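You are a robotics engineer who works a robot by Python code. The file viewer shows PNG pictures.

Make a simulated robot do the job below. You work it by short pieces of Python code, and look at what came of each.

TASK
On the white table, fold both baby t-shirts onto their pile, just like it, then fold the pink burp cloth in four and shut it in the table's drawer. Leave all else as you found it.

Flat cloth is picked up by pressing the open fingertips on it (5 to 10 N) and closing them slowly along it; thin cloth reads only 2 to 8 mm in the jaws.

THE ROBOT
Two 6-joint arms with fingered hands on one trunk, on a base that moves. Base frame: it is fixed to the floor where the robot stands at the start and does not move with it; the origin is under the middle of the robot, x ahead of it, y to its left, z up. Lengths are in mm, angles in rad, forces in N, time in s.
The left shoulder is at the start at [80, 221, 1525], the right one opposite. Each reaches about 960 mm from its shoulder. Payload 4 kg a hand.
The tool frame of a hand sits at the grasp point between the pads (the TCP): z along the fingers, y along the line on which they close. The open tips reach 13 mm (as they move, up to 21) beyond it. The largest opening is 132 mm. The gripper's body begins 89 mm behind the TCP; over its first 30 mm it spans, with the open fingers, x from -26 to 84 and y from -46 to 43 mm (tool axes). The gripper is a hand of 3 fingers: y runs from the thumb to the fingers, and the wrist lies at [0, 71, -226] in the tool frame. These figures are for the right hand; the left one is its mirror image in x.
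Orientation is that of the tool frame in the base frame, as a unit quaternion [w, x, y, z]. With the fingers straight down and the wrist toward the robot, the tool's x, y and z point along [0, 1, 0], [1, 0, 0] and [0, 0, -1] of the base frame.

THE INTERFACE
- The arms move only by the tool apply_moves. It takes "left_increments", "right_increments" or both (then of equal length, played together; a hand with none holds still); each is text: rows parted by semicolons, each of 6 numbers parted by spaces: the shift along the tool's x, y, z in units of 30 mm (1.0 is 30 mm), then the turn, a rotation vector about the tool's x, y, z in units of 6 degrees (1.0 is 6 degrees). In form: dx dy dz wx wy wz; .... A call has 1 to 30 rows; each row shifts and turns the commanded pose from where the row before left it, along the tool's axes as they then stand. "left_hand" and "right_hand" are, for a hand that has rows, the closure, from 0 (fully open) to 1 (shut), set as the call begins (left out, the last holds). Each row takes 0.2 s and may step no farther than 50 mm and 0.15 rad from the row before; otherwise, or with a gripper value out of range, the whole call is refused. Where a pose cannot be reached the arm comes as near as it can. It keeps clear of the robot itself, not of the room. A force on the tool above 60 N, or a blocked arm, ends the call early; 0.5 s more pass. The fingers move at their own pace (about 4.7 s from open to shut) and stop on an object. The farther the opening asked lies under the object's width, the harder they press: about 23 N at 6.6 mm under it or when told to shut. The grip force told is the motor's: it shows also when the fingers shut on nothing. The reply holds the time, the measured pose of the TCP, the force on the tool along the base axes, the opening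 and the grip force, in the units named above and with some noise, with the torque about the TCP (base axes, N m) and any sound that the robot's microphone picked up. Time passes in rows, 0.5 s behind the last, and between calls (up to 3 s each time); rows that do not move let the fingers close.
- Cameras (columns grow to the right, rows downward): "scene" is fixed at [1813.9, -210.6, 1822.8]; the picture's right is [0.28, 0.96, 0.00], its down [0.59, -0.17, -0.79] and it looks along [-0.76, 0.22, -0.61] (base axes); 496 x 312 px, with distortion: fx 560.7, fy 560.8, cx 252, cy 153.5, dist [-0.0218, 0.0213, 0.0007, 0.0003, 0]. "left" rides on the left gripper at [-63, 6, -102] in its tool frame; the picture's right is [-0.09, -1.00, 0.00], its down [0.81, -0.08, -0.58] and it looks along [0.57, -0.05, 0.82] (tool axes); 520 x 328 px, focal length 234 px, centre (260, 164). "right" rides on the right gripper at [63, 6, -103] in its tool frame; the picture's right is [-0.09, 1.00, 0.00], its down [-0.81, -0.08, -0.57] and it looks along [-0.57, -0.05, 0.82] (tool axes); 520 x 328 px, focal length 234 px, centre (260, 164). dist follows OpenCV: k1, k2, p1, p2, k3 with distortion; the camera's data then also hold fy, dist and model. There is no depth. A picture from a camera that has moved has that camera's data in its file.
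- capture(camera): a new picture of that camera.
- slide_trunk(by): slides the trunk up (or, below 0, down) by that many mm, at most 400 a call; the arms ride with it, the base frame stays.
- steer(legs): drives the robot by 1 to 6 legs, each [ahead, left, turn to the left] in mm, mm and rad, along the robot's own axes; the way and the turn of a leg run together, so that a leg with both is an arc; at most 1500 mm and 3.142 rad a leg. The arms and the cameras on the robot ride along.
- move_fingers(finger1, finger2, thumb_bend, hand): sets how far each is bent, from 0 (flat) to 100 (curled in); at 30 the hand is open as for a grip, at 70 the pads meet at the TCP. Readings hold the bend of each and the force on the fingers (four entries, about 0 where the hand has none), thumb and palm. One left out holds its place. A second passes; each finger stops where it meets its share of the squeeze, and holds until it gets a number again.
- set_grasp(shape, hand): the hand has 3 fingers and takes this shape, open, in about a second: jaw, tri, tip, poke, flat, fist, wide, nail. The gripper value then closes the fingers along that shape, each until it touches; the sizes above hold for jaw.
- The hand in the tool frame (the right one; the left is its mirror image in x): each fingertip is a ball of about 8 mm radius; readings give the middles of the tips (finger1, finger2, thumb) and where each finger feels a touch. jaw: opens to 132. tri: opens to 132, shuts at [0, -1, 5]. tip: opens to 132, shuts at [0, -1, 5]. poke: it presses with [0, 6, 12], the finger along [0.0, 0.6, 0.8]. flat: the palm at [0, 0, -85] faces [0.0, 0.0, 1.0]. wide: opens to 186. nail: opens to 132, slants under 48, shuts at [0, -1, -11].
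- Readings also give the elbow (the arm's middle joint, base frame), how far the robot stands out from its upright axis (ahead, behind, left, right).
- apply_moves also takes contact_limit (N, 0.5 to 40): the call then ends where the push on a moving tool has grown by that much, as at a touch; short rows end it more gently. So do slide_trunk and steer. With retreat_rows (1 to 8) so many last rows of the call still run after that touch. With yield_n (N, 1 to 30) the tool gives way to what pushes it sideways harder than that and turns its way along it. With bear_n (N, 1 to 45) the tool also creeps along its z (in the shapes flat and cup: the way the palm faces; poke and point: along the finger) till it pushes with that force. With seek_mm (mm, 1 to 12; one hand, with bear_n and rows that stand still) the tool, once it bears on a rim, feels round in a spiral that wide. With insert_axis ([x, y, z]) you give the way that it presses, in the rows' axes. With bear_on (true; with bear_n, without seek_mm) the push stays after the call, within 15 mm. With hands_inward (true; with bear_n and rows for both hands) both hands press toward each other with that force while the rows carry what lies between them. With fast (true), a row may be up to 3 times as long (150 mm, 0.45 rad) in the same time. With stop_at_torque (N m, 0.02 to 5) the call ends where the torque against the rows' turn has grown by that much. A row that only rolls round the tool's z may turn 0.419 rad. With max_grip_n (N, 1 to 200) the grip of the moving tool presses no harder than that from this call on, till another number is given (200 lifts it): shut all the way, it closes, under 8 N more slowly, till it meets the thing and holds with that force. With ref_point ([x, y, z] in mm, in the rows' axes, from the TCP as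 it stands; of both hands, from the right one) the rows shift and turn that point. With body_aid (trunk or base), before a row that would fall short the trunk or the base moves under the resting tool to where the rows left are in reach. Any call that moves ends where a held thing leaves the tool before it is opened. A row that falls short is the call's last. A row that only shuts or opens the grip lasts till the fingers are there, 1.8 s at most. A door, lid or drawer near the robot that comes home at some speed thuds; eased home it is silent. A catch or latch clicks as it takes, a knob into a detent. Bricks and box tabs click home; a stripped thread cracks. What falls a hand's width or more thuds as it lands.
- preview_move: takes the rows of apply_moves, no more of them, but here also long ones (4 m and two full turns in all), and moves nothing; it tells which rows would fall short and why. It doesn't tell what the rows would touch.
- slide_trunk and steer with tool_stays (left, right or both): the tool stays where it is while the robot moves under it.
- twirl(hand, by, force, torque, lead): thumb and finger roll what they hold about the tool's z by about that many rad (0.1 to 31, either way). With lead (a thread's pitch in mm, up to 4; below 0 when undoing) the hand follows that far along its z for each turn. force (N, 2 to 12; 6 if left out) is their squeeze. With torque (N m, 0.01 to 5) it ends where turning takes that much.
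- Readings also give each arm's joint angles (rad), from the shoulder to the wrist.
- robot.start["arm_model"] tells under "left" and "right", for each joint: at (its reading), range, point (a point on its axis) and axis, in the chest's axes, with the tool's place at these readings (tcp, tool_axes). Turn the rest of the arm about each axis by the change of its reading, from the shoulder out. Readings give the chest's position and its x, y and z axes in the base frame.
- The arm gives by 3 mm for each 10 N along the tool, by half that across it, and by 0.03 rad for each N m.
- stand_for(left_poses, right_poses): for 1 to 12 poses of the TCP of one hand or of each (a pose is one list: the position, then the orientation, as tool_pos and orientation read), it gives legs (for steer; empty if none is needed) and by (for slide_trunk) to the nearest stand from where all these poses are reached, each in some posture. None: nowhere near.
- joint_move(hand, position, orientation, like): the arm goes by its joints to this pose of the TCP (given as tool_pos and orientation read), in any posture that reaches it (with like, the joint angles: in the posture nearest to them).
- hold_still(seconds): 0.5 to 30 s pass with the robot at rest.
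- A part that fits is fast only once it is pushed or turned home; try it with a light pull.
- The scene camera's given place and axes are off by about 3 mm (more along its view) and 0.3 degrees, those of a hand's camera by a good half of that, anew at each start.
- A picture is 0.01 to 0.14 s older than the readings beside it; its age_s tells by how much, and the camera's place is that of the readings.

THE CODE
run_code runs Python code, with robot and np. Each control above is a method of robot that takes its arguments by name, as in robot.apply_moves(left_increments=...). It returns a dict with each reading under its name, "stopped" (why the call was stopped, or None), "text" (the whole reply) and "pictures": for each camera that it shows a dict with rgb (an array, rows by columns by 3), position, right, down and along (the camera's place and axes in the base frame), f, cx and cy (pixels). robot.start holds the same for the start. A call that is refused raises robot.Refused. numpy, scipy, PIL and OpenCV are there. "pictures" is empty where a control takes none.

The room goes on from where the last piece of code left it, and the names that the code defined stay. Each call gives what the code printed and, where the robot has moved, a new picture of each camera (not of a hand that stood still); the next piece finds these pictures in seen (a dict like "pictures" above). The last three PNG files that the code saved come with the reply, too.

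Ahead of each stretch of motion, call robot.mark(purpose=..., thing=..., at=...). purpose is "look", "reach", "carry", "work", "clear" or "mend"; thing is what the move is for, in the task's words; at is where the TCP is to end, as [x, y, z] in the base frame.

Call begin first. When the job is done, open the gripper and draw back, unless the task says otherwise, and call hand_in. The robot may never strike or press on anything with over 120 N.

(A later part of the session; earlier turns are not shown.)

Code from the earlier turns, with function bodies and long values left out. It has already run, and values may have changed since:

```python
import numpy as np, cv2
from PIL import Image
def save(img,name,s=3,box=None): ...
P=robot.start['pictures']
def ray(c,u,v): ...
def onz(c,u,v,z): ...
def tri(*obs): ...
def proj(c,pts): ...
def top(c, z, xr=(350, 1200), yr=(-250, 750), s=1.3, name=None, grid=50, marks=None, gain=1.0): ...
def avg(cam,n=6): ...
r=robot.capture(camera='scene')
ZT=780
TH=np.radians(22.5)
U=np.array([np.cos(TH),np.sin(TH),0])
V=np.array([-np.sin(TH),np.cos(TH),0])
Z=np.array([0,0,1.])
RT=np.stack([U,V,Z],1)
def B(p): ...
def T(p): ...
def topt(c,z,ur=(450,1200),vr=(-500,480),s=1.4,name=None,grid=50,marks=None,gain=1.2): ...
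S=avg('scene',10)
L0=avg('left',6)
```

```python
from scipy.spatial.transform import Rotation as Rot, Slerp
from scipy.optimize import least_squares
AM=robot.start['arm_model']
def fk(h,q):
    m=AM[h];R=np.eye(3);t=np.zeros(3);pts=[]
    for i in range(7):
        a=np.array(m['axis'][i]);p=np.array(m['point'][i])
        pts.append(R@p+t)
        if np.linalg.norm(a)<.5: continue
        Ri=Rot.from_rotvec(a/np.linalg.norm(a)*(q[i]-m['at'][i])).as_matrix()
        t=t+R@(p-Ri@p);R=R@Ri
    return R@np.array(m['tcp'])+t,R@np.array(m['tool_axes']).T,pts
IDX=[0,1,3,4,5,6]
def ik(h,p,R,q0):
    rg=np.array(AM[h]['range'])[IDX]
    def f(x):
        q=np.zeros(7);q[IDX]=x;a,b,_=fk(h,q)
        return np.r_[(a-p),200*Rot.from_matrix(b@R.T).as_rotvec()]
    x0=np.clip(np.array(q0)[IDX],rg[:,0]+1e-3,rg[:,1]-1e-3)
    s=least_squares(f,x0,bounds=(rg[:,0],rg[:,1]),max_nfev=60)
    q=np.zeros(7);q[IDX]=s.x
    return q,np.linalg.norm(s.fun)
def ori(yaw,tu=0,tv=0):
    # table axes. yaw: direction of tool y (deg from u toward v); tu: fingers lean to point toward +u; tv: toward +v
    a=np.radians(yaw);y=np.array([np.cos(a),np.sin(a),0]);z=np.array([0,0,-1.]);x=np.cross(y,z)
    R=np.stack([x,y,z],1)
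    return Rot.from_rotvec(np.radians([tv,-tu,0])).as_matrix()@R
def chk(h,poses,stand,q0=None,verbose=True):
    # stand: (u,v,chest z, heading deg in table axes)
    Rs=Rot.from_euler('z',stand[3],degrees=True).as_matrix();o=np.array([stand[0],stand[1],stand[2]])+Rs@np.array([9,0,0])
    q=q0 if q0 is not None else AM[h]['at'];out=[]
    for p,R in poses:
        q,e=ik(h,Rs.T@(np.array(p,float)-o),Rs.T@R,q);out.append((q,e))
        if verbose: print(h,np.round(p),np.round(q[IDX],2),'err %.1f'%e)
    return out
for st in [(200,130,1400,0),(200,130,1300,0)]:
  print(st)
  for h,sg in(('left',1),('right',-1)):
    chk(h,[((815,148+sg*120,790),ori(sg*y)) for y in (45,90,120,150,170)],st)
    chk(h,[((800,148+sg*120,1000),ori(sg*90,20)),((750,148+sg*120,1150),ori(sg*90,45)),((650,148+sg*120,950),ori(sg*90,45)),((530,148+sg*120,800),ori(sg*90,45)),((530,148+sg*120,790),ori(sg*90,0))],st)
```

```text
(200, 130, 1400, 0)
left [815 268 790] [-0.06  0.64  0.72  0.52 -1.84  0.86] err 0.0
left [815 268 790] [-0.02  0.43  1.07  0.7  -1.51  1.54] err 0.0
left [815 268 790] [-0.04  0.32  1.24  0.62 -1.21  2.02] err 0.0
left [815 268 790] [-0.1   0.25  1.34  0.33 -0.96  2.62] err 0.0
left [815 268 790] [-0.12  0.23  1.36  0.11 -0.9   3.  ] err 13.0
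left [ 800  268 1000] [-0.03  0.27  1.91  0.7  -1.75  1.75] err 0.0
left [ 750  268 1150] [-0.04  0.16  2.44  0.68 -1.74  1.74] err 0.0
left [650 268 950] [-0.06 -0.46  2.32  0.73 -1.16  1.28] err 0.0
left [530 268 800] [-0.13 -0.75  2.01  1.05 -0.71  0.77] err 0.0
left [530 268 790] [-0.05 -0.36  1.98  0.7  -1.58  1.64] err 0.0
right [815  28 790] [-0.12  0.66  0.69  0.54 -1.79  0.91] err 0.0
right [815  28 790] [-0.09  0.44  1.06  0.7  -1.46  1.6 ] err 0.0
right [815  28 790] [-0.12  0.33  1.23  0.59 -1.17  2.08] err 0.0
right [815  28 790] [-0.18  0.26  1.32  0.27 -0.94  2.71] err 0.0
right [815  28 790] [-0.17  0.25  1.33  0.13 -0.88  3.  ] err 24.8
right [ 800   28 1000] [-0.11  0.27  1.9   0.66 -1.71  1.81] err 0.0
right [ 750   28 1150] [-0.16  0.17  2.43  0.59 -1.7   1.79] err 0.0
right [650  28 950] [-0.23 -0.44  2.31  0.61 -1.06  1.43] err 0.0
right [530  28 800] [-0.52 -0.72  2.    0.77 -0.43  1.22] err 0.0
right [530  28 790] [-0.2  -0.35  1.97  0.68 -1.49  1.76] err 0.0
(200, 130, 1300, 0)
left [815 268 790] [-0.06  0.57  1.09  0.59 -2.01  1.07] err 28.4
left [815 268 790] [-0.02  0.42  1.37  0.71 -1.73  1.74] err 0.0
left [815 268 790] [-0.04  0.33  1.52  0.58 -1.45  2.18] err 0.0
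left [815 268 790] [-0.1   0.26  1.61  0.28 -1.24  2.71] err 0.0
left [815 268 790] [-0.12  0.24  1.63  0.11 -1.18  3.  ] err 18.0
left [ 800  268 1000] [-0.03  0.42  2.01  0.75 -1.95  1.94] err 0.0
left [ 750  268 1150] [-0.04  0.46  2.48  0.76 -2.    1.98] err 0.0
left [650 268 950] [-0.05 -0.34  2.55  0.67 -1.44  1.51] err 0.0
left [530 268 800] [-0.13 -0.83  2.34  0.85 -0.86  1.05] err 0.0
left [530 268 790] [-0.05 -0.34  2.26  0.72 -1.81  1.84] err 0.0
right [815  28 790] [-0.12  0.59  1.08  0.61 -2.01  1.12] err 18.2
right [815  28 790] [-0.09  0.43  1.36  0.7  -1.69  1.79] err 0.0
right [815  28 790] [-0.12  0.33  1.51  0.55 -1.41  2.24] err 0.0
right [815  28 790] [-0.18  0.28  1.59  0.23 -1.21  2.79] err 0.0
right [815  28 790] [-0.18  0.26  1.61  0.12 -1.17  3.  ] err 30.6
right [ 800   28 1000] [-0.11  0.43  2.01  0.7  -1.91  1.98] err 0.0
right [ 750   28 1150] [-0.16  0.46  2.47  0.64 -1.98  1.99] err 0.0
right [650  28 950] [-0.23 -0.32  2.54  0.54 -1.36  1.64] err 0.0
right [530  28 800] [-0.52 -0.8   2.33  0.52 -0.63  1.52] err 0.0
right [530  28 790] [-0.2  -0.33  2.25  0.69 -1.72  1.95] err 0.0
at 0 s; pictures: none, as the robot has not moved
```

```python
for st in [(200,130,1450,0),(160,130,1420,0)]:
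  print(st)
  for yw in (90,135):
   for h,sg in(('left',1),('right',-1)):
    chk(h,[((525,148+sg*110,790),ori(sg*yw)),((580,148+sg*110,950),ori(sg*yw,0)),((560,148+sg*110,1140),ori(sg*yw,0)),((500,148+sg*110,1150),ori(sg*yw,10)),((680,148+sg*110,980),ori(sg*yw,0)),((860,148+sg*110,795),ori(sg*yw,0))],st)
# base outline from the right camera
R0=P['right']
for z in (250,300): print(z,[onz(R0,a/3,b/3,z).round() for a,b in [(410,0),(470,150),(400,250),(150,280)]])
print(tri((R0,345/3,150/3),(S,0,0))[0] if 0 else '')
```

```text
(200, 130, 1450, 0)
left [525 258 790] [-0.09 -0.36  1.83  0.7  -1.44  1.58] err 0.0
left [580 258 950] [-0.07 -0.19  2.16  0.73 -1.83  1.89] err 0.0
left [ 560  258 1140] [-0.06 -0.06  2.57  0.91 -2.01  2.31] err 52.0
left [ 500  258 1150] [-0.04 -0.13  2.57  0.98 -2.01  2.25] err 80.5
left [680 258 980] [-0.05  0.1   1.95  0.75 -1.9   1.93] err 0.0
left [860 258 795] [-0.04  0.76  0.35  0.76 -1.2   1.29] err 0.0
right [525  38 790] [-0.24 -0.34  1.82  0.69 -1.35  1.7 ] err 0.0
right [580  38 950] [-0.2  -0.17  2.15  0.7  -1.76  1.98] err 0.0
right [ 560   38 1140] [-0.19 -0.02  2.57  0.85 -2.01  2.39] err 40.1
right [ 500   38 1150] [-0.24 -0.07  2.57  0.86 -2.01  2.38] err 69.1
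right [680  38 980] [-0.15  0.11  1.94  0.72 -1.84  1.99] err 0.0
right [860  38 795] [-0.1   0.83  0.21  0.79 -1.11  1.28] err 0.2
left [525 258 790] [-0.22 -0.48  1.91  0.47 -0.87  2.38] err 0.0
left [580 258 950] [-0.17 -0.32  2.27  0.39 -1.37  2.56] err 0.0
left [ 560  258 1140] [-0.16  0.04  2.57  0.46 -2.01  2.85] err 26.6
left [ 500  258 1150] [-0.22 -0.    2.57  0.44 -2.01  2.85] err 90.6
left [680 258 980] [-0.12 -0.02  2.09  0.41 -1.49  2.57] err 0.0
left [860 258 795] [-0.08  0.46  0.88  0.58 -0.87  2.17] err 0.0
right [525  38 790] [-0.4  -0.45  1.89  0.34 -0.82  2.6 ] err 0.0
right [580  38 950] [-0.31 -0.3   2.25  0.31 -1.33  2.69] err 0.0
right [ 560   38 1140] [-0.33  0.07  2.57  0.33 -2.01  2.93] err 18.0
right [ 500   38 1150] [-0.57  0.03  2.57  0.06 -2.01  2.95] err 79.6
right [680  38 980] [-0.23 -0.01  2.07  0.35 -1.46  2.65] err 0.0
right [860  38 795] [-0.15  0.48  0.85  0.55 -0.82  2.24] err 0.0
(160, 130, 1420, 0)
left [525 258 790] [-0.08 -0.27  1.85  0.7  -1.53  1.64] err 0.0
left [580 258 950] [-0.06 -0.05  2.12  0.75 -1.91  1.95] err 0.0
left [ 560  258 1140] [-0.02  0.06  2.53  0.97 -2.01  2.37] err 62.5
left [ 500  258 1150] [ 0.01 -0.    2.57  1.05 -2.01  2.32] err 75.4
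left [680 258 980] [-0.05  0.23  1.87  0.76 -1.94  1.97] err 0.0
left [860 258 795] [-0.04  0.89  0.21  0.77 -1.16  1.27] err 10.0
right [525  38 790] [-0.21 -0.25  1.84  0.69 -1.45  1.74] err 0.0
right [580  38 950] [-0.17 -0.04  2.11  0.72 -1.85  2.03] err 0.0
right [ 560   38 1140] [-0.14  0.11  2.5   0.92 -2.01  2.44] err 52.4
right [ 500   38 1150] [-0.17  0.04  2.57  0.93 -2.01  2.41] err 64.2
right [680  38 980] [-0.13  0.24  1.86  0.74 -1.89  2.02] err 0.0
right [860  38 795] [-0.1   0.89  0.21  0.78 -1.12  1.31] err 11.4
left [525 258 790] [-0.18 -0.39  1.94  0.45 -1.    2.4 ] err 0.0
left [580 258 950] [-0.15 -0.18  2.25  0.4  -1.49  2.59] err 0.0
left [ 560  258 1140] [-0.14  0.13  2.57  0.47 -2.01  2.86] err 20.7
left [ 500  258 1150] [-0.15  0.1   2.57  0.52 -2.01  2.86] err 75.3
left [680 258 980] [-0.11  0.11  2.03  0.42 -1.56  2.59] err 0.0
left [860 258 795] [-0.07  0.59  0.75  0.58 -0.87  2.16] err 0.0
right [525  38 790] [-0.33 -0.36  1.92  0.35 -0.95  2.57] err 0.0
right [580  38 950] [-0.27 -0.16  2.23  0.32 -1.45  2.69] err 0.0
right [ 560   38 1140] [-0.28  0.15  2.57  0.36 -2.01  2.92] err 14.4
right [ 500   38 1150] [-0.42  0.13  2.57  0.22 -2.01  2.91] err 65.9
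right [680  38 980] [-0.2   0.13  2.01  0.36 -1.53  2.66] err 0.0
right [860  38 795] [-0.14  0.61  0.72  0.55 -0.83  2.22] err 0.0
250 [array([258., -28., 250.]), array([ 269., -149.,  250.]), array([ 163., -235.,  250.]), array([-118., -241.,  250.])]
300 [array([280., -30., 300.]), array([ 290., -143.,  300.]), array([ 191., -223.,  300.]), array([ -71., -229.,  300.])]
at 0 s; pictures: none, as the robot has not moved
```

```python
ST=dict(robot.start)
def upd(r):
    for k,v in r.items():
        if k not in('pictures',): ST[k]=v
    return r
def q2R(q): return Rot.from_quat([q[1],q[2],q[3],q[0]]).as_matrix()
def cur(h): return T(ST[h+'_tool_pos']),RT.T@q2R(ST[h+'_orientation'])
def show(r=None,hs=('left','right')):
    if r is not None: print('t',r.get('t'),'stopped:',r.get('stopped'),[l for l in r['text'].split('\n') if any(w in l.lower() for w in('sound','short','heard','thud','click','bear','left the'))])
    for h in hs:
        p,R=cur(h)
        print(h,p.round(1),'yaw %.0f'%np.degrees(np.arctan2(R[1,1],R[0,1])),'z',R[:,2].round(2),'F',T(ST[h+'_wrist_force']).round(1),'w',ST[h+'_width'],'g',ST[h+'_gripper_force'],'ff',ST[h+'_finger forces'],'q',np.round(np.array(ST[h+'_joint angles'])[IDX],2))
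def stand():
    x,y,a=ST['robot x, y, heading'];p=T([x,y,0]);return (p[0],p[1],ST['chest position'][2],np.degrees(a-TH))
def leg_to(u,v,hd=0):
    x,y,a=ST['robot x, y, heading'];g=B([u,v,0])[:2]-[x,y];th=TH+np.radians(hd)-a
    c,s=np.cos(-a-th/2),np.sin(-a-th/2);d=np.array([[c,-s],[s,c]])@g
    if abs(th)>1e-3: d*=(th/2)/np.sin(th/2)
    return [float(d[0]),float(d[1]),float(th)]
def mark(purpose,thing,p): robot.mark(purpose=purpose,thing=thing,at=[float(x) for x in B(p).round()])
mark('reach','yellow baby t-shirt',(809,258,790))
lg=leg_to(200,130);print(lg)
r=upd(robot.steer(legs=[lg]));print(r['text']);show(r);print(stand())
```

```text
[175.86908950051873, 167.34692873913937, 0.39569908169872414]
t: 2.7
left_tool_pos: [560.0, 726.4, 896.2]
left_orientation: [0.0, 0.556, 0.831, -0.001]
left_wrist_force: [0.8, -0.8, -0.6]
left_moment: [0.13, 0.15, -0.04]
left_width: 131.9
left_gripper_force: 0.1
left_shape: jaw
left_bend: [30.0, 30.0, 30.0]
left_finger forces: [0.1, 0.1, 0.0, 0.0, 0.1, 0.0]
left_fingertips: [[-11.8, 74.5, 4.8], [11.9, 74.0, 5.0], [-0.4, -75.1, 3.9]]
left_joint angles: [0.188, 0.759, 0.0, 0.454, -0.127, -1.897, -0.187]
left_elbow: [366.0, 584.0, 1279.1]
right_tool_pos: [712.6, 302.9, 896.5]
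right_orientation: [0.001, 0.557, 0.83, -0.002]
right_wrist_force: [-0.1, 0.8, -0.6]
right_moment: [-0.13, -0.03, 0.02]
right_width: 131.9
right_gripper_force: 0.0
right_shape: jaw
right_bend: [30.0, 30.0, 30.0]
right_finger forces: [0.0, 0.0, 0.1, 0.1, 0.0, 0.0]
right_fingertips: [[12.1, 74.3, 4.8], [-11.6, 74.5, 4.3], [0.5, -75.0, 4.1]]
right_joint angles: [-0.183, 0.616, 0.0, 0.719, 0.129, -2.019, 0.201]
right_elbow: [503.0, 154.0, 1241.0]
trunk travel left (down, up): [-778.0, 62.0]
robot x, y, heading: [138.0, 191.8, 0.392]
stands out: [720.0, 290.0, 380.0, 300.0]
chest position: [141.4, 194.3, 1525.0]
chest axes: [[0.9245, 0.3811, -0.0028], [-0.3811, 0.9245, 0.0001], [0.0026, 0.0009, 1.0]]
t 2.7 stopped: None []
left [795.4 456.8 896.2] yaw -0 z [-0. -0. -1.] F [ 0.4 -1.  -0.6] w 131.9 g 0.1 ff [0.1, 0.1, 0.0, 0.0, 0.1, 0.0] q [ 0.19  0.76  0.45 -0.13 -1.9  -0.19]
right [774.3   7.1 896.5] yaw -0 z [-0. -0. -1.] F [ 0.2  0.8 -0.6] w 131.9 g 0.0 ff [0.0, 0.0, 0.1, 0.1, 0.0, 0.0] q [-0.18  0.62  0.72  0.13 -2.02  0.2 ]
(np.float64(200.8940578141818), np.float64(124.38978066928242), 1525.0, np.float64(-0.040054430871728476))
at 3 s; pictures: scene, right, left
```

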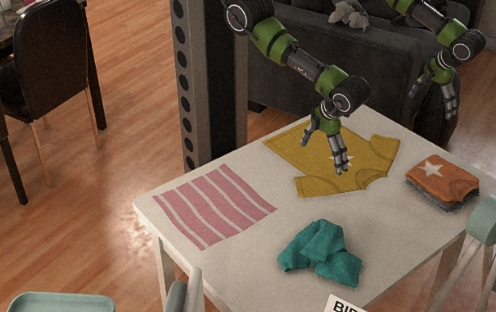

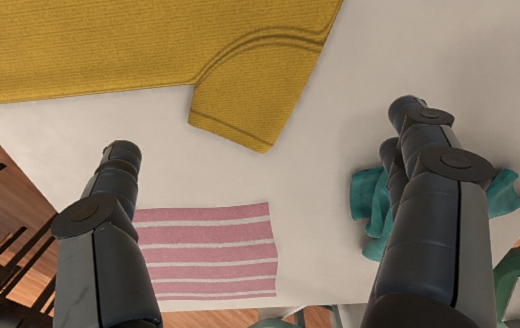

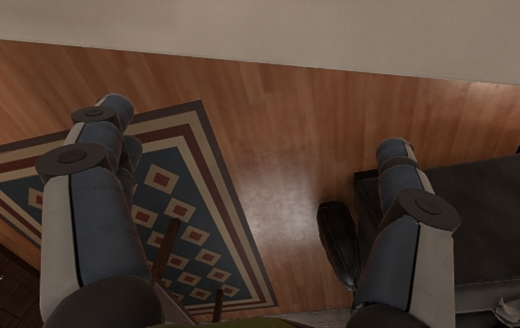

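```python
from scipy.interpolate import CubicSpline, PchipInterpolator
from scipy.spatial.transform import RotationSpline
def plan(W,speed=36,rspeed=0.125,n=None,ease=0.25,start=None):
    # W: {hand:[(p,R),...]} in table axes, same number of way points; returns {hand:[(p,R)...]} with the start first
    K={h:[(start or {}).get(h) or cur(h)]+[(np.array(p,float),R) for p,R in w] for h,w in W.items()}
    m=len(next(iter(K.values())));c=[0]
    for i in range(1,m):
        c.append(c[-1]+max(1e-3,max(max(np.linalg.norm(k[i][0]-k[i-1][0])/speed,Rot.from_matrix(k[i][1]@k[i-1][1].T).magnitude()/rspeed) for k in K.values())))
    c=np.array(c)
    if n is None: n=max(2,int(np.ceil(c[-1]/(1-ease*0.75))))
    t=(np.arange(n)+.5)/n;w=np.minimum(1,np.minimum(t,1-t)/max(ease,1e-6)*0.75+0.25);s=np.r_[0,np.cumsum(w)];s=s/s[-1]*c[-1];s[-1]=c[-1]
    out={}
    for h,k in K.items():
        Pp=np.array([a for a,b in k]);f=PchipInterpolator(c,Pp) if m>2 else (lambda x:Pp[0]+np.outer(x/c[-1],Pp[1]-Pp[0]))
        Rs=Slerp(c,Rot.from_matrix([b for a,b in k]))(np.clip(s,0,c[-1])).as_matrix()
        out[h]=list(zip(f(s),Rs))
    return out
def rows(tr):
    o=[]
    for (p,R),(p2,R2) in zip(tr[:-1],tr[1:]):
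        o.append(np.r_[R.T@(p2-p)/30,np.degrees(Rot.from_matrix(R.T@R2).as_rotvec())/6])
    return o
def txt(rs): return '; '.join(' '.join('%.4f'%x for x in r) for r in rs)
def check(TR,st=None):
    st=st or stand();ok=True
    for h,tr in TR.items():
        o=chk(h,tr,st,ST[h+'_joint angles'],False);e=[x[1] for x in o];Q=np.array([x[0] for x in o])[:,IDX]
        rs=np.array(rows(tr))
        print(h,'n',len(tr)-1,'maxerr %.1f at %d'%(max(e),np.argmax(e)),'qmin',Q.min(0).round(2),'qmax',Q.max(0).round(2),'dq %.2f'%np.abs(np.diff(Q,axis=0)).max(),'step %.0f %.2f'%(np.linalg.norm(rs[:,:3],axis=1).max()*30,np.radians(np.linalg.norm(rs[:,3:],axis=1).max()*6)))
        ok&=max(e)<2
    return ok
def prev(TR):
    n=len(next(iter(TR.values())))-1
    r=robot.preview_move(**{h+'_increments':txt(rows(tr)[:30]) for h,tr in TR.items()});print(r['text'])
def run(TR,grip=None,**kw):
    RS={h:rows(tr) for h,tr in TR.items()};n=len(next(iter(RS.values())));parts=int(np.ceil(n/30));k=int(np.ceil(n/parts))
    for i in range(0,n,k):
        a={h+'_increments':txt(rs[i:i+k]) for h,rs in RS.items()}
        if grip is not None and i==0:
            for h in RS:
                g=grip.get(h) if isinstance(grip,dict) else grip
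                if g is not None: a[h+'_hand']=g
        r=upd(robot.apply_moves(**a,**kw))
        if r['stopped']: break
    show(r,tuple(TR));return r
def still(hs,n,grip=None,**kw):
    return run({h:[cur(h)]*(n+1) for h in hs},grip,**kw)
def cl(w): return 1-w/132
TR=plan({'left':[((809,258,912),ori(120))],'right':[((809,40,912),ori(-120))]})
check(TR);prev(TR)
topt(seen['right'],781,(500,950),(-200,250),2,'topr.png');
```

```text
left n 21 maxerr 0.0 at 8 qmin [-0.05  0.3   0.42 -0.13 -1.94 -0.19] qmax [ 0.19  0.77  1.26  0.7  -1.21  2.03] dq 0.14 step 12 0.12
right n 21 maxerr 1.2 at 0 qmin [-0.19  0.32  0.69  0.13 -2.01  0.2 ] qmax [-0.11  0.62  1.23  0.7  -1.14  2.11] dq 0.11 step 3 0.12
every row is in reach
left fingertips at the last pose, as now bent (base frame): [[595.0, 602.0, 908.0], [581.0, 582.0, 908.0], [706.0, 501.0, 909.0]]
right fingertips at the last pose, as now bent (base frame): [[734.0, 271.0, 908.0], [710.0, 274.0, 908.0], [741.0, 421.0, 909.0]]
at 3 s; pictures: scene, topr.png
```

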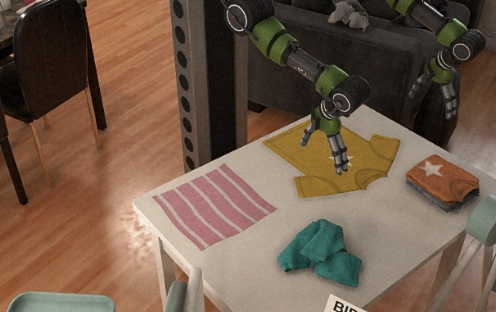

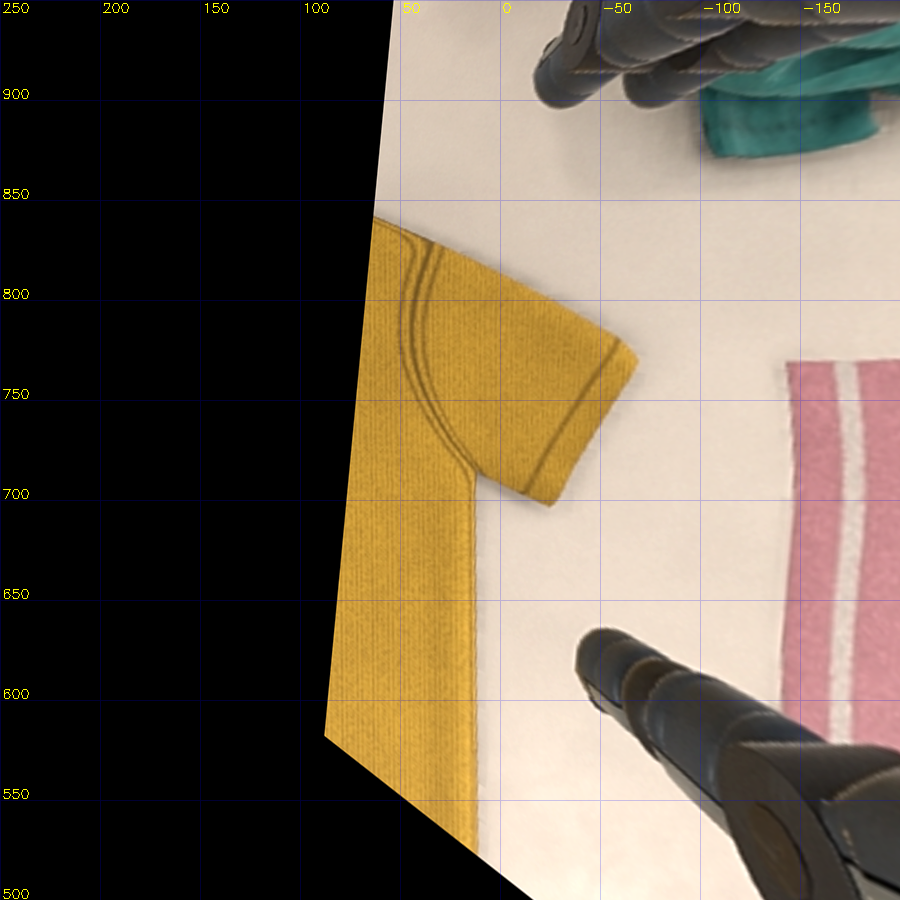

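```python
mark('reach','yellow baby t-shirt, shoulders',(809,258,795))
r=run(TR,cl(36))
r=upd(robot.slide_trunk(by=-95));show(r)
print(ST['left_fingertips'],ST['right_fingertips'],stand())
```

```text
t 8.3 stopped: None []
left [806.4 257.8 912.7] yaw 120 z [-0. -0. -1.] F [-0.2 -1.6 -0.5] w 36.0 g 0.2 ff [0.0, 0.0, 0.0, 0.0, 0.0, 0.0] q [-0.05  0.3   1.27  0.61 -1.21  2.03]
right [808.5  39.3 913.4] yaw -120 z [-0.  0. -1.] F [-0.4  0.1 -0.1] w 36.0 g 0.1 ff [0.1, 0.1, 0.0, 0.0, 0.1, 0.0] q [-0.15  0.32  1.25  0.58 -1.15  2.11]
t 10.2 stopped: None []
left [805.9 257.8 818.8] yaw 120 z [-0. -0. -1.] F [ 0.1 -1.3 -0.1] w 36.0 g 0.0 ff [0.0, 0.0, 0.1, 0.0, 0.0, 0.0] q [-0.05  0.3   1.28  0.61 -1.22  2.04]
right [807.9  39.3 818.4] yaw -120 z [-0.  0. -1.] F [-0.3  0.1  0.6] w 36.0 g 0.0 ff [0.0, 0.1, 0.0, 0.0, 0.1, 0.0] q [-0.15  0.32  1.25  0.58 -1.15  2.12]
[[-11.5, 25.9, 5.4], [13.1, 24.9, 4.9], [0.2, -27.1, 4.1]] [[12.1, 25.8, 5.2], [-11.9, 25.9, 5.1], [0.3, -26.4, 3.9]] (np.float64(200.8940578141818), np.float64(124.38978066928242), 1429.6, np.float64(-0.040054430871728476))
at 10 s; pictures: scene, right, left
```

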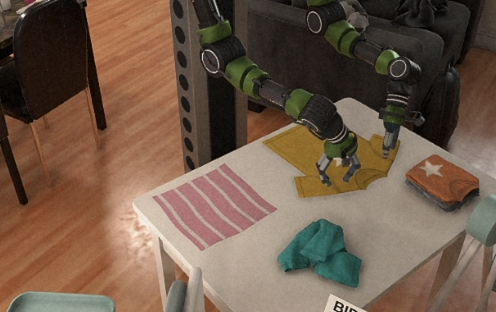

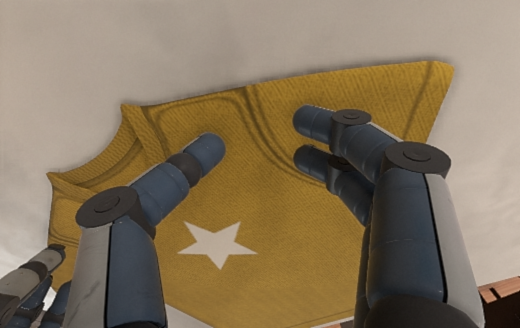

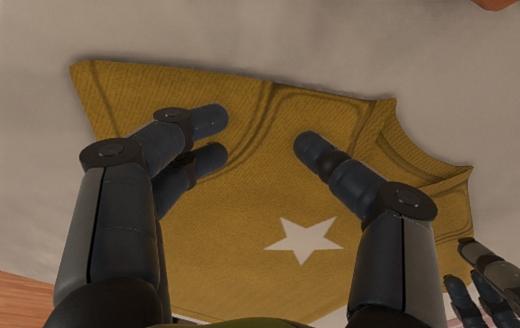

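```python
def tips(h):
    p,R=cur(h);return [p+R@np.array(t) for t in ST[h+'_fingertips']]
topt(seen['right'],782,(700,900),(-100,250),3,'topr.png',marks=tips('right'))
topt(seen['left'],782,(700,900),(50,400),3,'topl.png',marks=tips('left'))
save(seen['right']['rgb'],'r.png',6,(30,60,270,240))
print(np.round(tips('left')),np.round(tips('right')))
```

```text
[[803. 286. 813.]
 [782. 273. 814.]
 [819. 234. 815.]] [[805.  11. 813.]
 [785.  23. 813.]
 [821.  62. 815.]]
at 10 s; pictures: topr.png, topl.png, r.png
```

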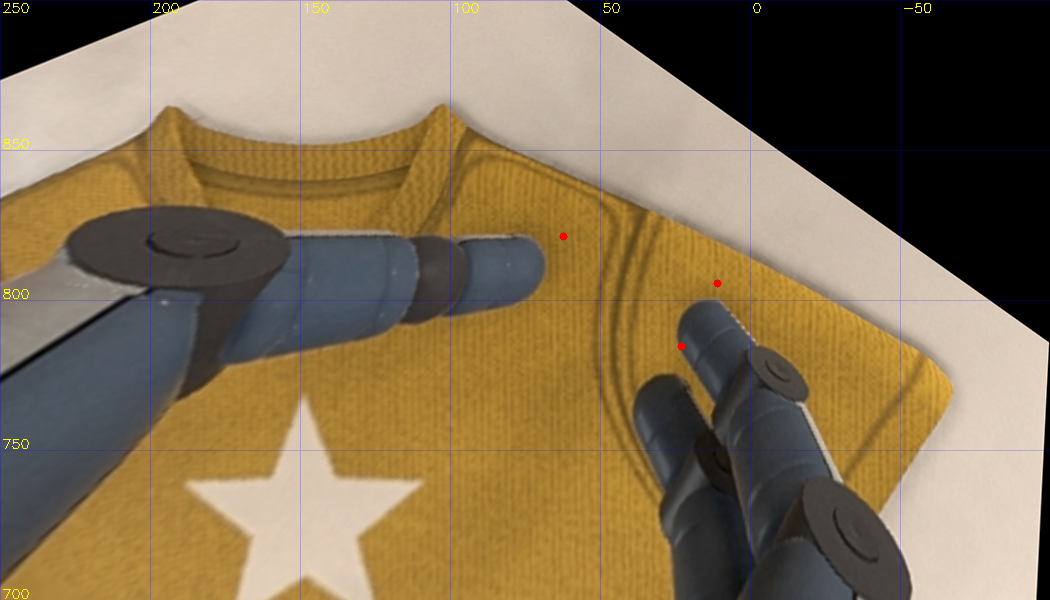

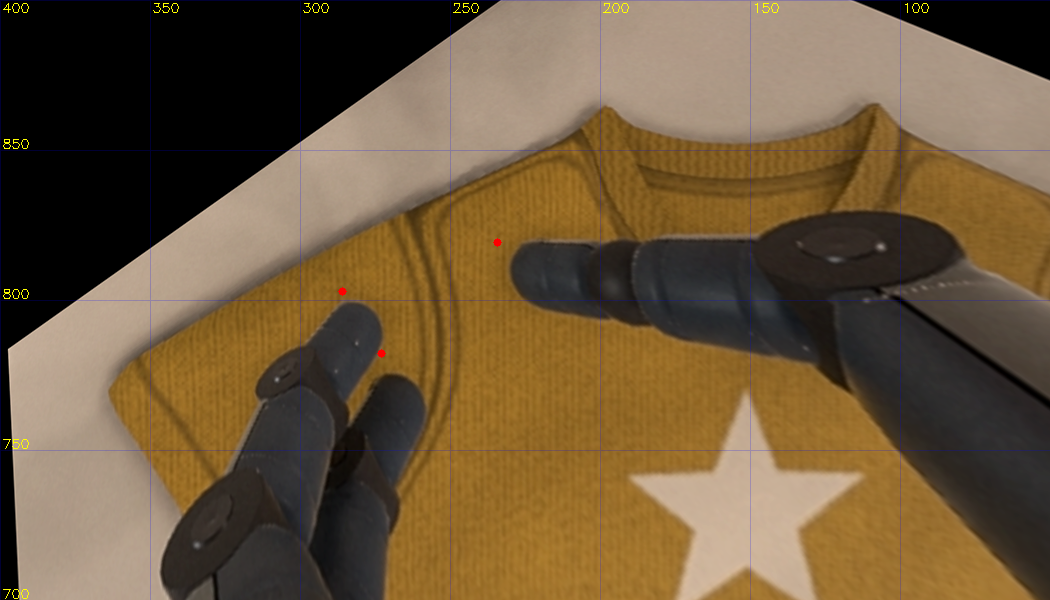

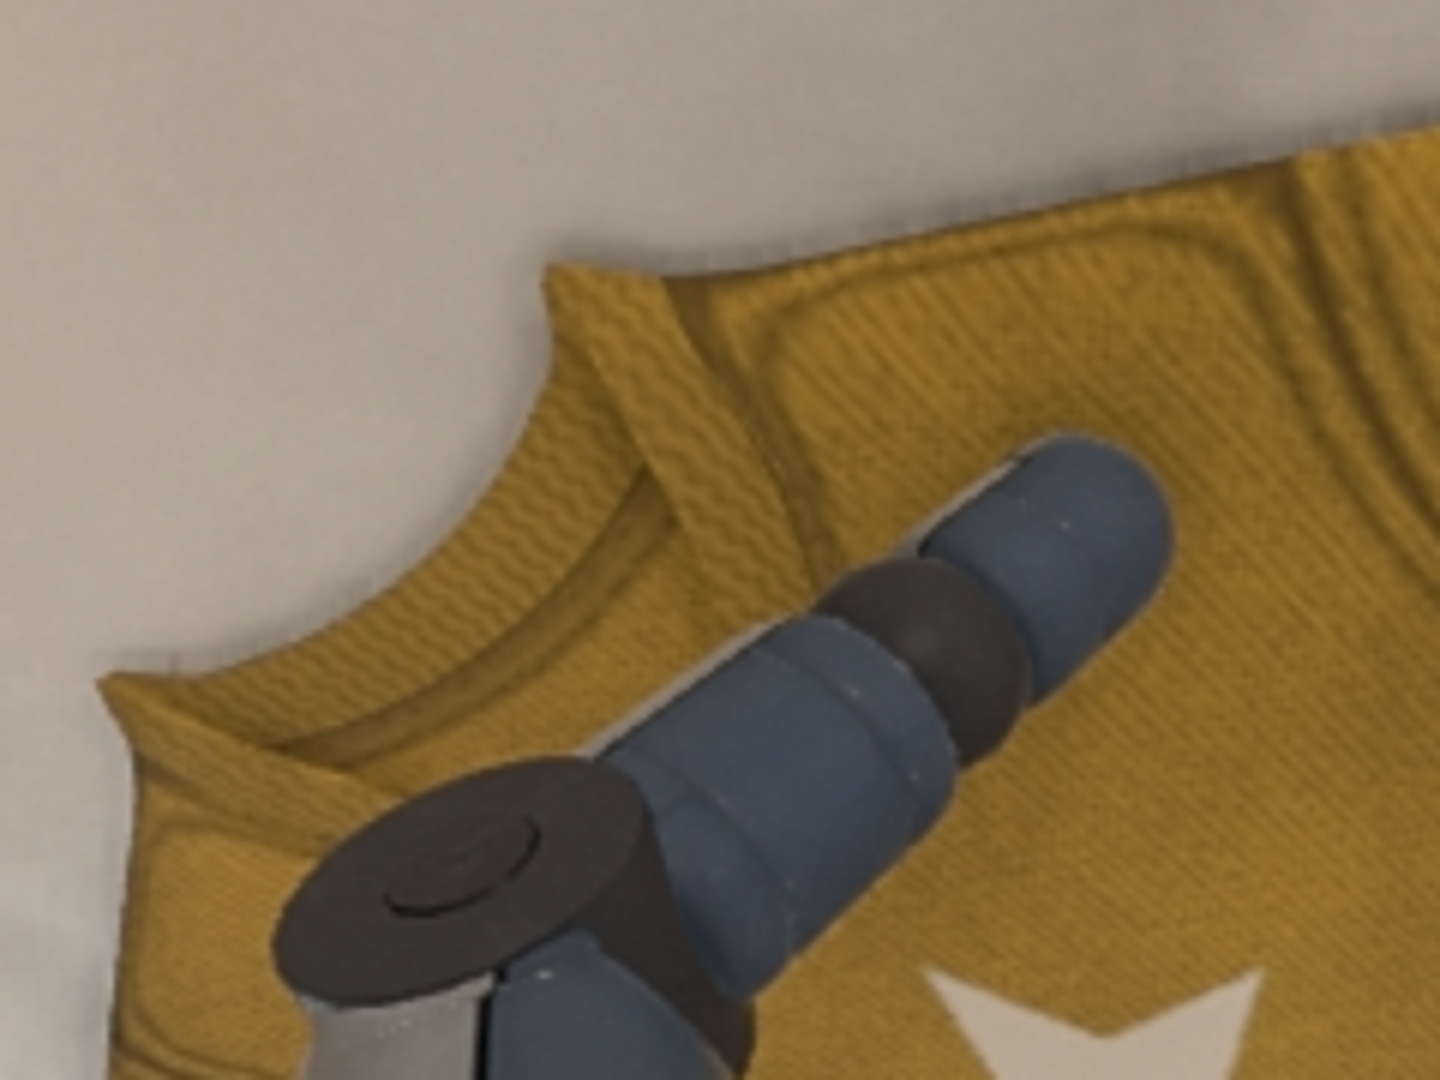

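```python
TR=plan({'left':[((812,258,801),ori(120))],'right':[((812,38,801),ori(-120))]},n=3)
r=run(TR)
r=still(('left','right'),4,bear_n=7);print(r['text'])
```

```text
t 11.4 stopped: None []
left [812.6 258.2 800.3] yaw 120 z [-0. -0. -1.] F [ 0.6 -0.7 -0.2] w 36.0 g 0.1 ff [0.0, 0.0, 0.0, 0.0, 0.1, 0.1] q [-0.05  0.32  1.18  0.63 -1.16  2.  ]
right [812.3  37.7 800.6] yaw -120 z [ 0. -0. -1.] F [-0.5  0.5  0.5] w 36.0 g 0.1 ff [0.0, 0.0, 0.0, 0.1, 0.1, 0.1] q [-0.15  0.34  1.17  0.6  -1.1   2.07]
t 12.4 stopped: None []
left [812.8 258.  795.5] yaw 120 z [-0.  0. -1.] F [-0.9 -0.5  8.1] w 37.1 g 0.1 ff [0.0, 0.1, 0.0, 0.0, 0.0, 0.1] q [-0.05  0.33  1.15  0.63 -1.14  1.98]
right [812.6  38.3 795.5] yaw -120 z [ 0.01 -0.   -1.  ] F [ 0.1 -0.8  8.1] w 36.8 g 0.0 ff [0.1, 0.1, 0.0, 0.0, 0.1, 0.1] q [-0.15  0.34  1.14  0.6  -1.08  2.06]
t: 12.4
left_tool_pos: [652.2, 549.4, 795.5]
left_orientation: [0.0, -0.442, 0.897, 0.001]
left_wrist_force: [-0.6, -0.8, 8.1]
left_mean force: [0.02, -0.81, 2.84]
left_moment: [0.18, 0.17, 0.02]
left_width: 37.1
left_gripper_force: 0.1
left_shape: jaw
left_bend: [60.0, 60.0, 59.0]
left_finger forces: [0.0, 0.1, 0.0, 0.0, 0.0, 0.1]
left_fingertips: [[-12.4, 25.3, 4.7], [13.1, 24.9, 4.9], [0.2, -27.1, 4.1]]
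left_joint angles: [-0.054, 0.333, 0.0, 1.154, 0.632, -1.145, 1.981]
left_elbow: [277.0, 480.0, 1088.0]
right_tool_pos: [736.1, 346.4, 795.5]
right_orientation: [-0.001, 0.998, -0.066, 0.004]
right_wrist_force: [0.4, -0.7, 8.1]
right_mean force: [-0.07, 0.07, 2.47]
right_moment: [0.0, -0.01, -0.01]
right_width: 36.8
right_gripper_force: 0.0
right_shape: jaw
right_bend: [59.0, 59.0, 59.0]
right_finger forces: [0.1, 0.1, 0.0, 0.0, 0.1, 0.1]
right_fingertips: [[12.1, 25.8, 5.2], [-11.9, 25.9, 5.1], [0.3, -26.4, 3.9]]
right_joint angles: [-0.148, 0.344, 0.0, 1.138, 0.604, -1.079, 2.058]
right_elbow: [435.0, 102.0, 1090.0]
left joints allow a turn about the tool's z of: [1.396, -0.698]
right joints allow a turn about the tool's z of: [0.698, -1.396]
trunk travel left (down, up): [-683.0, 157.0]
robot x, y, heading: [137.9, 191.8, 0.392]
stands out: [690.0, 290.0, 300.0, 300.0]
chest position: [138.8, 193.2, 1430.0]
chest axes: [[0.9245, 0.3812, -0.001], [-0.3812, 0.9245, 0.0001], [0.001, 0.0003, 1.0]]
at 12 s; pictures: scene, right, left
```

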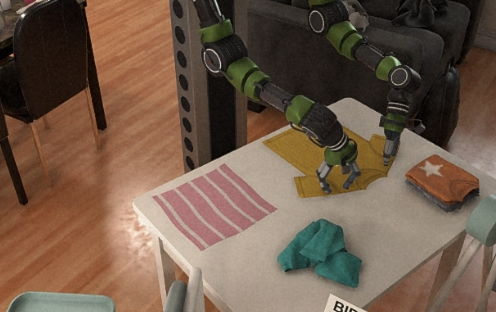

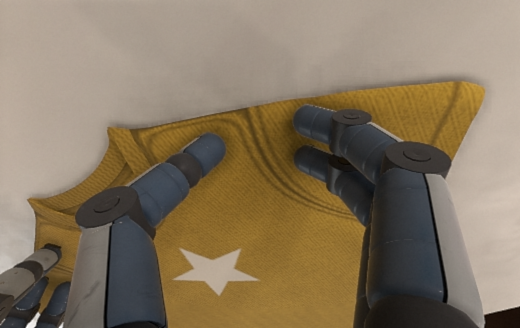

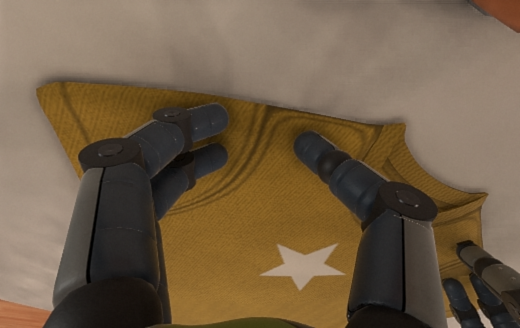

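```python
def pinch(sh,n=6,extra=3,f=7,**kw):
    TR={}
    for h,d in sh.items():
        p,R=cur(h);d=np.array(d,float)
        TR[h]=[(p+d*min(1,i/n),R) for i in range(n+extra+1)]
    return run(TR,1.0,bear_n=f,**kw)
r=pinch({'left':(0,-14,0),'right':(0,14,0)})
print(ST['left_fingertips'],ST['right_fingertips'])
```

```text
t 14.9 stopped: None []
left [813.5 243.3 795.9] yaw 120 z [ 0.  0. -1.] F [ 0.3 -0.1  5.9] w 0.0 g 23.5 ff [0.0, 0.0, 0.0, 0.1, 0.0, 0.0] q [-0.08  0.34  1.16  0.62 -1.13  2.01]
right [813.   52.  795.4] yaw -120 z [ 0.01 -0.   -1.  ] F [-0.4 -0.5  6.7] w 0.0 g 23.1 ff [0.0, 0.0, 0.0, 0.1, 0.0, 0.1] q [-0.18  0.35  1.13  0.59 -1.06  2.08]
[[-11.4, 6.4, 4.9], [12.6, 6.5, 4.8], [0.4, -5.8, 4.4]] [[12.6, 6.9, 5.2], [-11.8, 5.8, 4.6], [-0.1, -8.7, 3.9]]
at 15 s; pictures: scene, right, left
```

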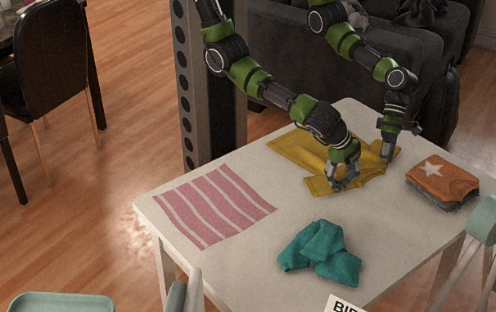

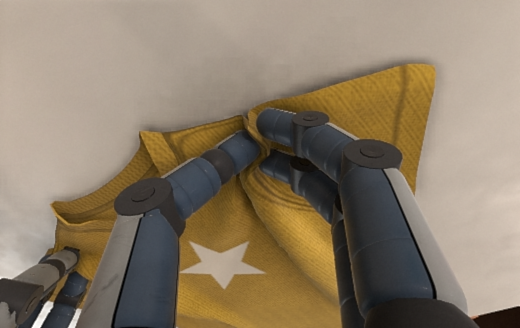

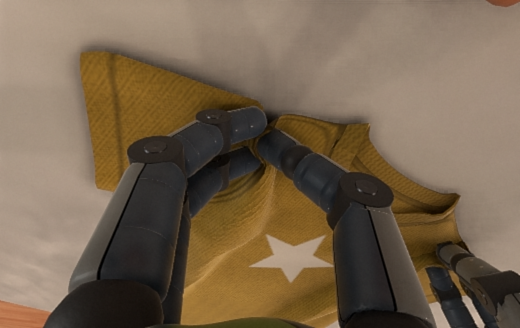

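```python
def sym(u,z,half,vc=148,yaw=120,tu=0): return {'left':((u,vc+half,z),ori(yaw,tu)),'right':((u,vc-half,z),ori(-yaw,tu))}
def way(*ws): return {h:[w[h] for w in ws] for h in ws[0]}
TR=plan(way(sym(812,850,96),sym(835,990,96,tu=12),sym(875,1130,96,tu=28)),speed=32)
if check(TR):
    mark('work','yellow baby t-shirt: turn it over',(875,244,1130))
    r=run(TR)
    save(robot.capture(camera='scene')['pictures']['scene']['rgb'],'s.png',5,(240,0,496,230))
```

```text
left n 14 maxerr 0.0 at 14 qmin [-0.09  0.28  1.16  0.53 -1.44  2.  ] qmax [-0.08  0.4   1.94  0.63 -1.13  2.21] dq 0.11 step 30 0.06
right n 14 maxerr 0.0 at 6 qmin [-0.19  0.29  1.13  0.44 -1.4   2.09] qmax [-0.18  0.42  1.91  0.59 -1.06  2.28] dq 0.11 step 30 0.06
t 18.5 stopped: None []
left [ 874.   244.5 1127.1] yaw 117 z [ 0.47 -0.   -0.88] F [1.8 0.4 0.2] w 0.0 g 22.9 ff [0.0, 0.0, 0.0, 0.0, 0.0, 0.0] q [-0.09  0.41  1.94  0.52 -1.44  2.21]
right [ 875.    51.9 1126.8] yaw -117 z [ 0.47  0.   -0.89] F [-0.   1.  -0.1] w 0.3 g 23.1 ff [0.1, 0.0, 0.0, 0.1, 0.0, 0.0] q [-0.19  0.42  1.91  0.45 -1.4   2.26]
at 19 s; pictures: scene, right, left, s.png
```

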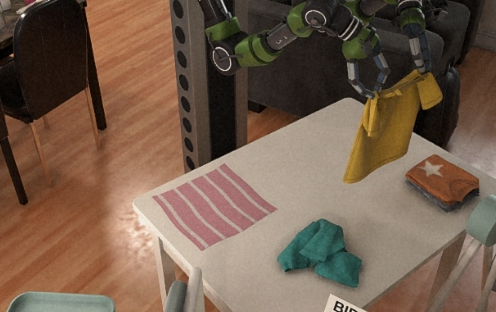

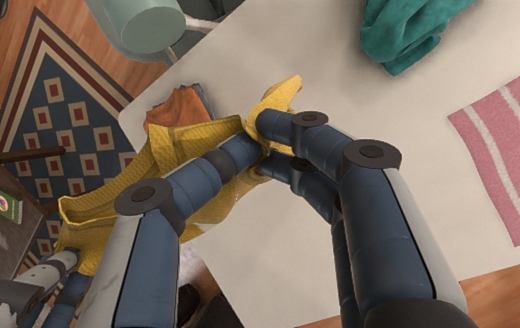

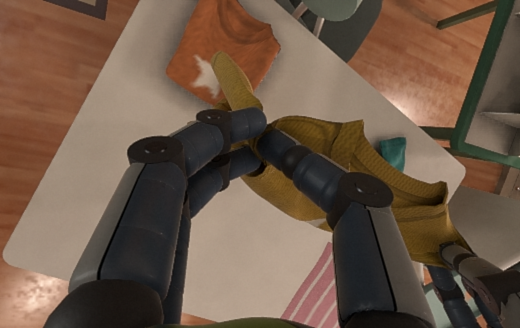

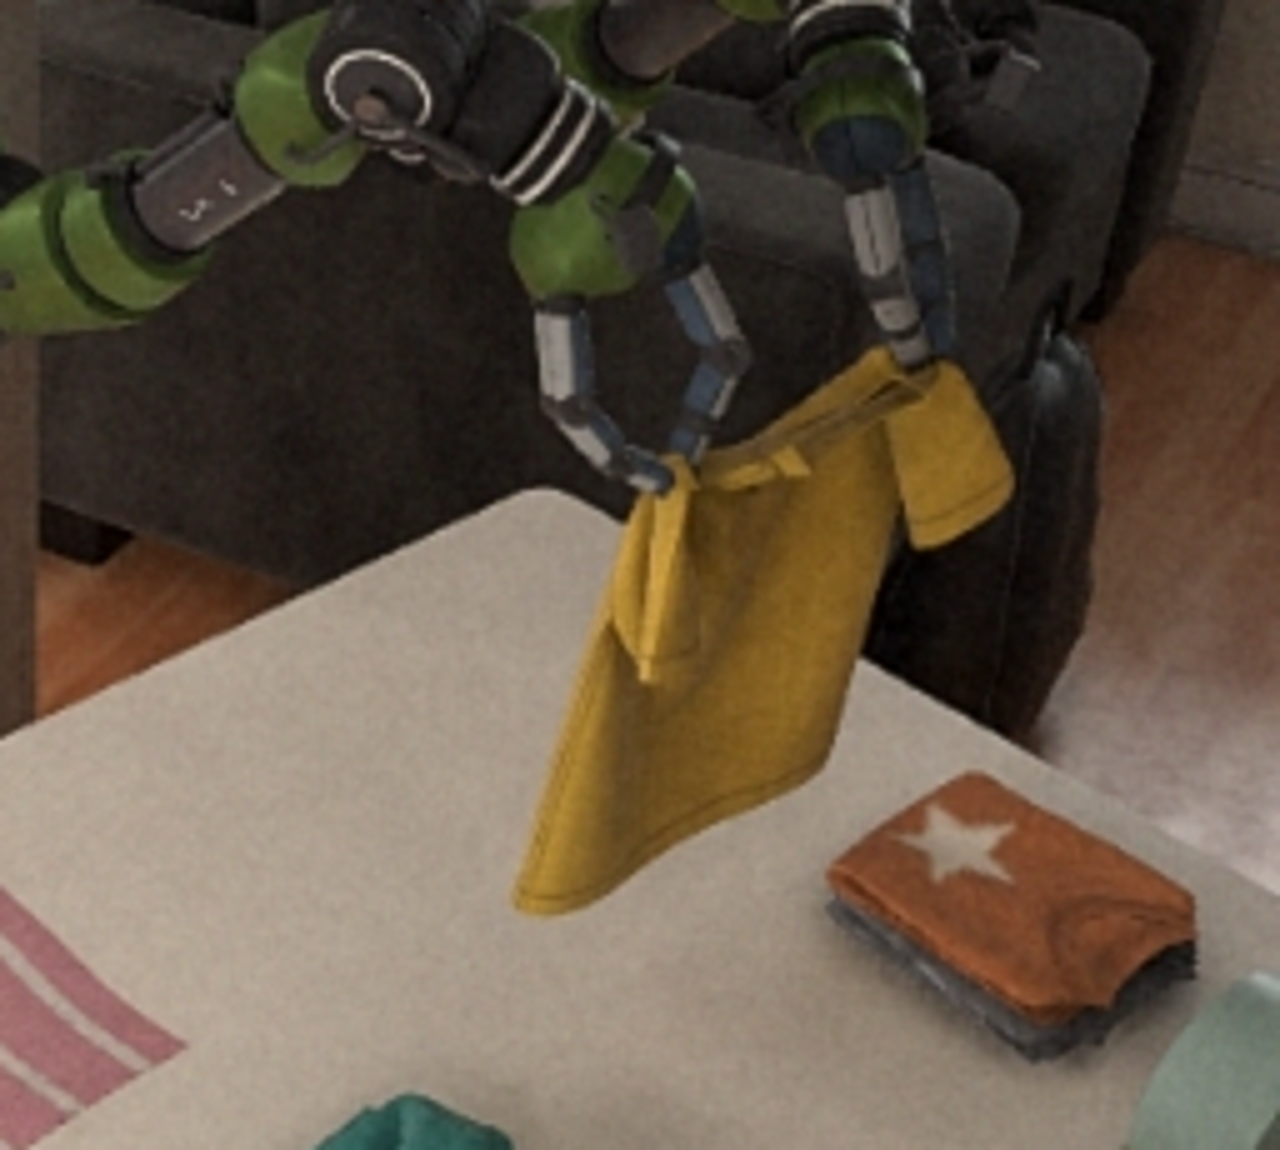

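```python
def onplane(c,u,v,ax,val):
    o,d=ray(c,u,v);o=T(o);d=T(d);return (o+d*(val-o[ax])/d[ax]).round()
S1=seen['scene']
for nm,(a,b) in dict(r=(515,905),r2=(590,900),m=(700,822),l=(826,768)).items():
    print(nm,[onplane(S1,a/5+240-.5,b/5-.5,2,z) for z in (790,805,820,835)])
save(seen['left']['rgb'],'l.png',2.5);save(seen['right']['rgb'],'r.png',2.5)
```

```text
r [array([804.,  69., 790.]), array([816.,  56., 805.]), array([827.,  42., 820.]), array([839.,  28., 835.])]
r2 [array([828., 106., 790.]), array([839.,  92., 805.]), array([850.,  77., 820.]), array([861.,  63., 835.])]
m [array([819., 210., 790.]), array([831., 194., 805.]), array([842., 178., 820.]), array([853., 162., 835.])]
l [array([832., 309., 790.]), array([843., 292., 805.]), array([854., 275., 820.]), array([865., 257., 835.])]
at 19 s; pictures: l.png, r.png
```

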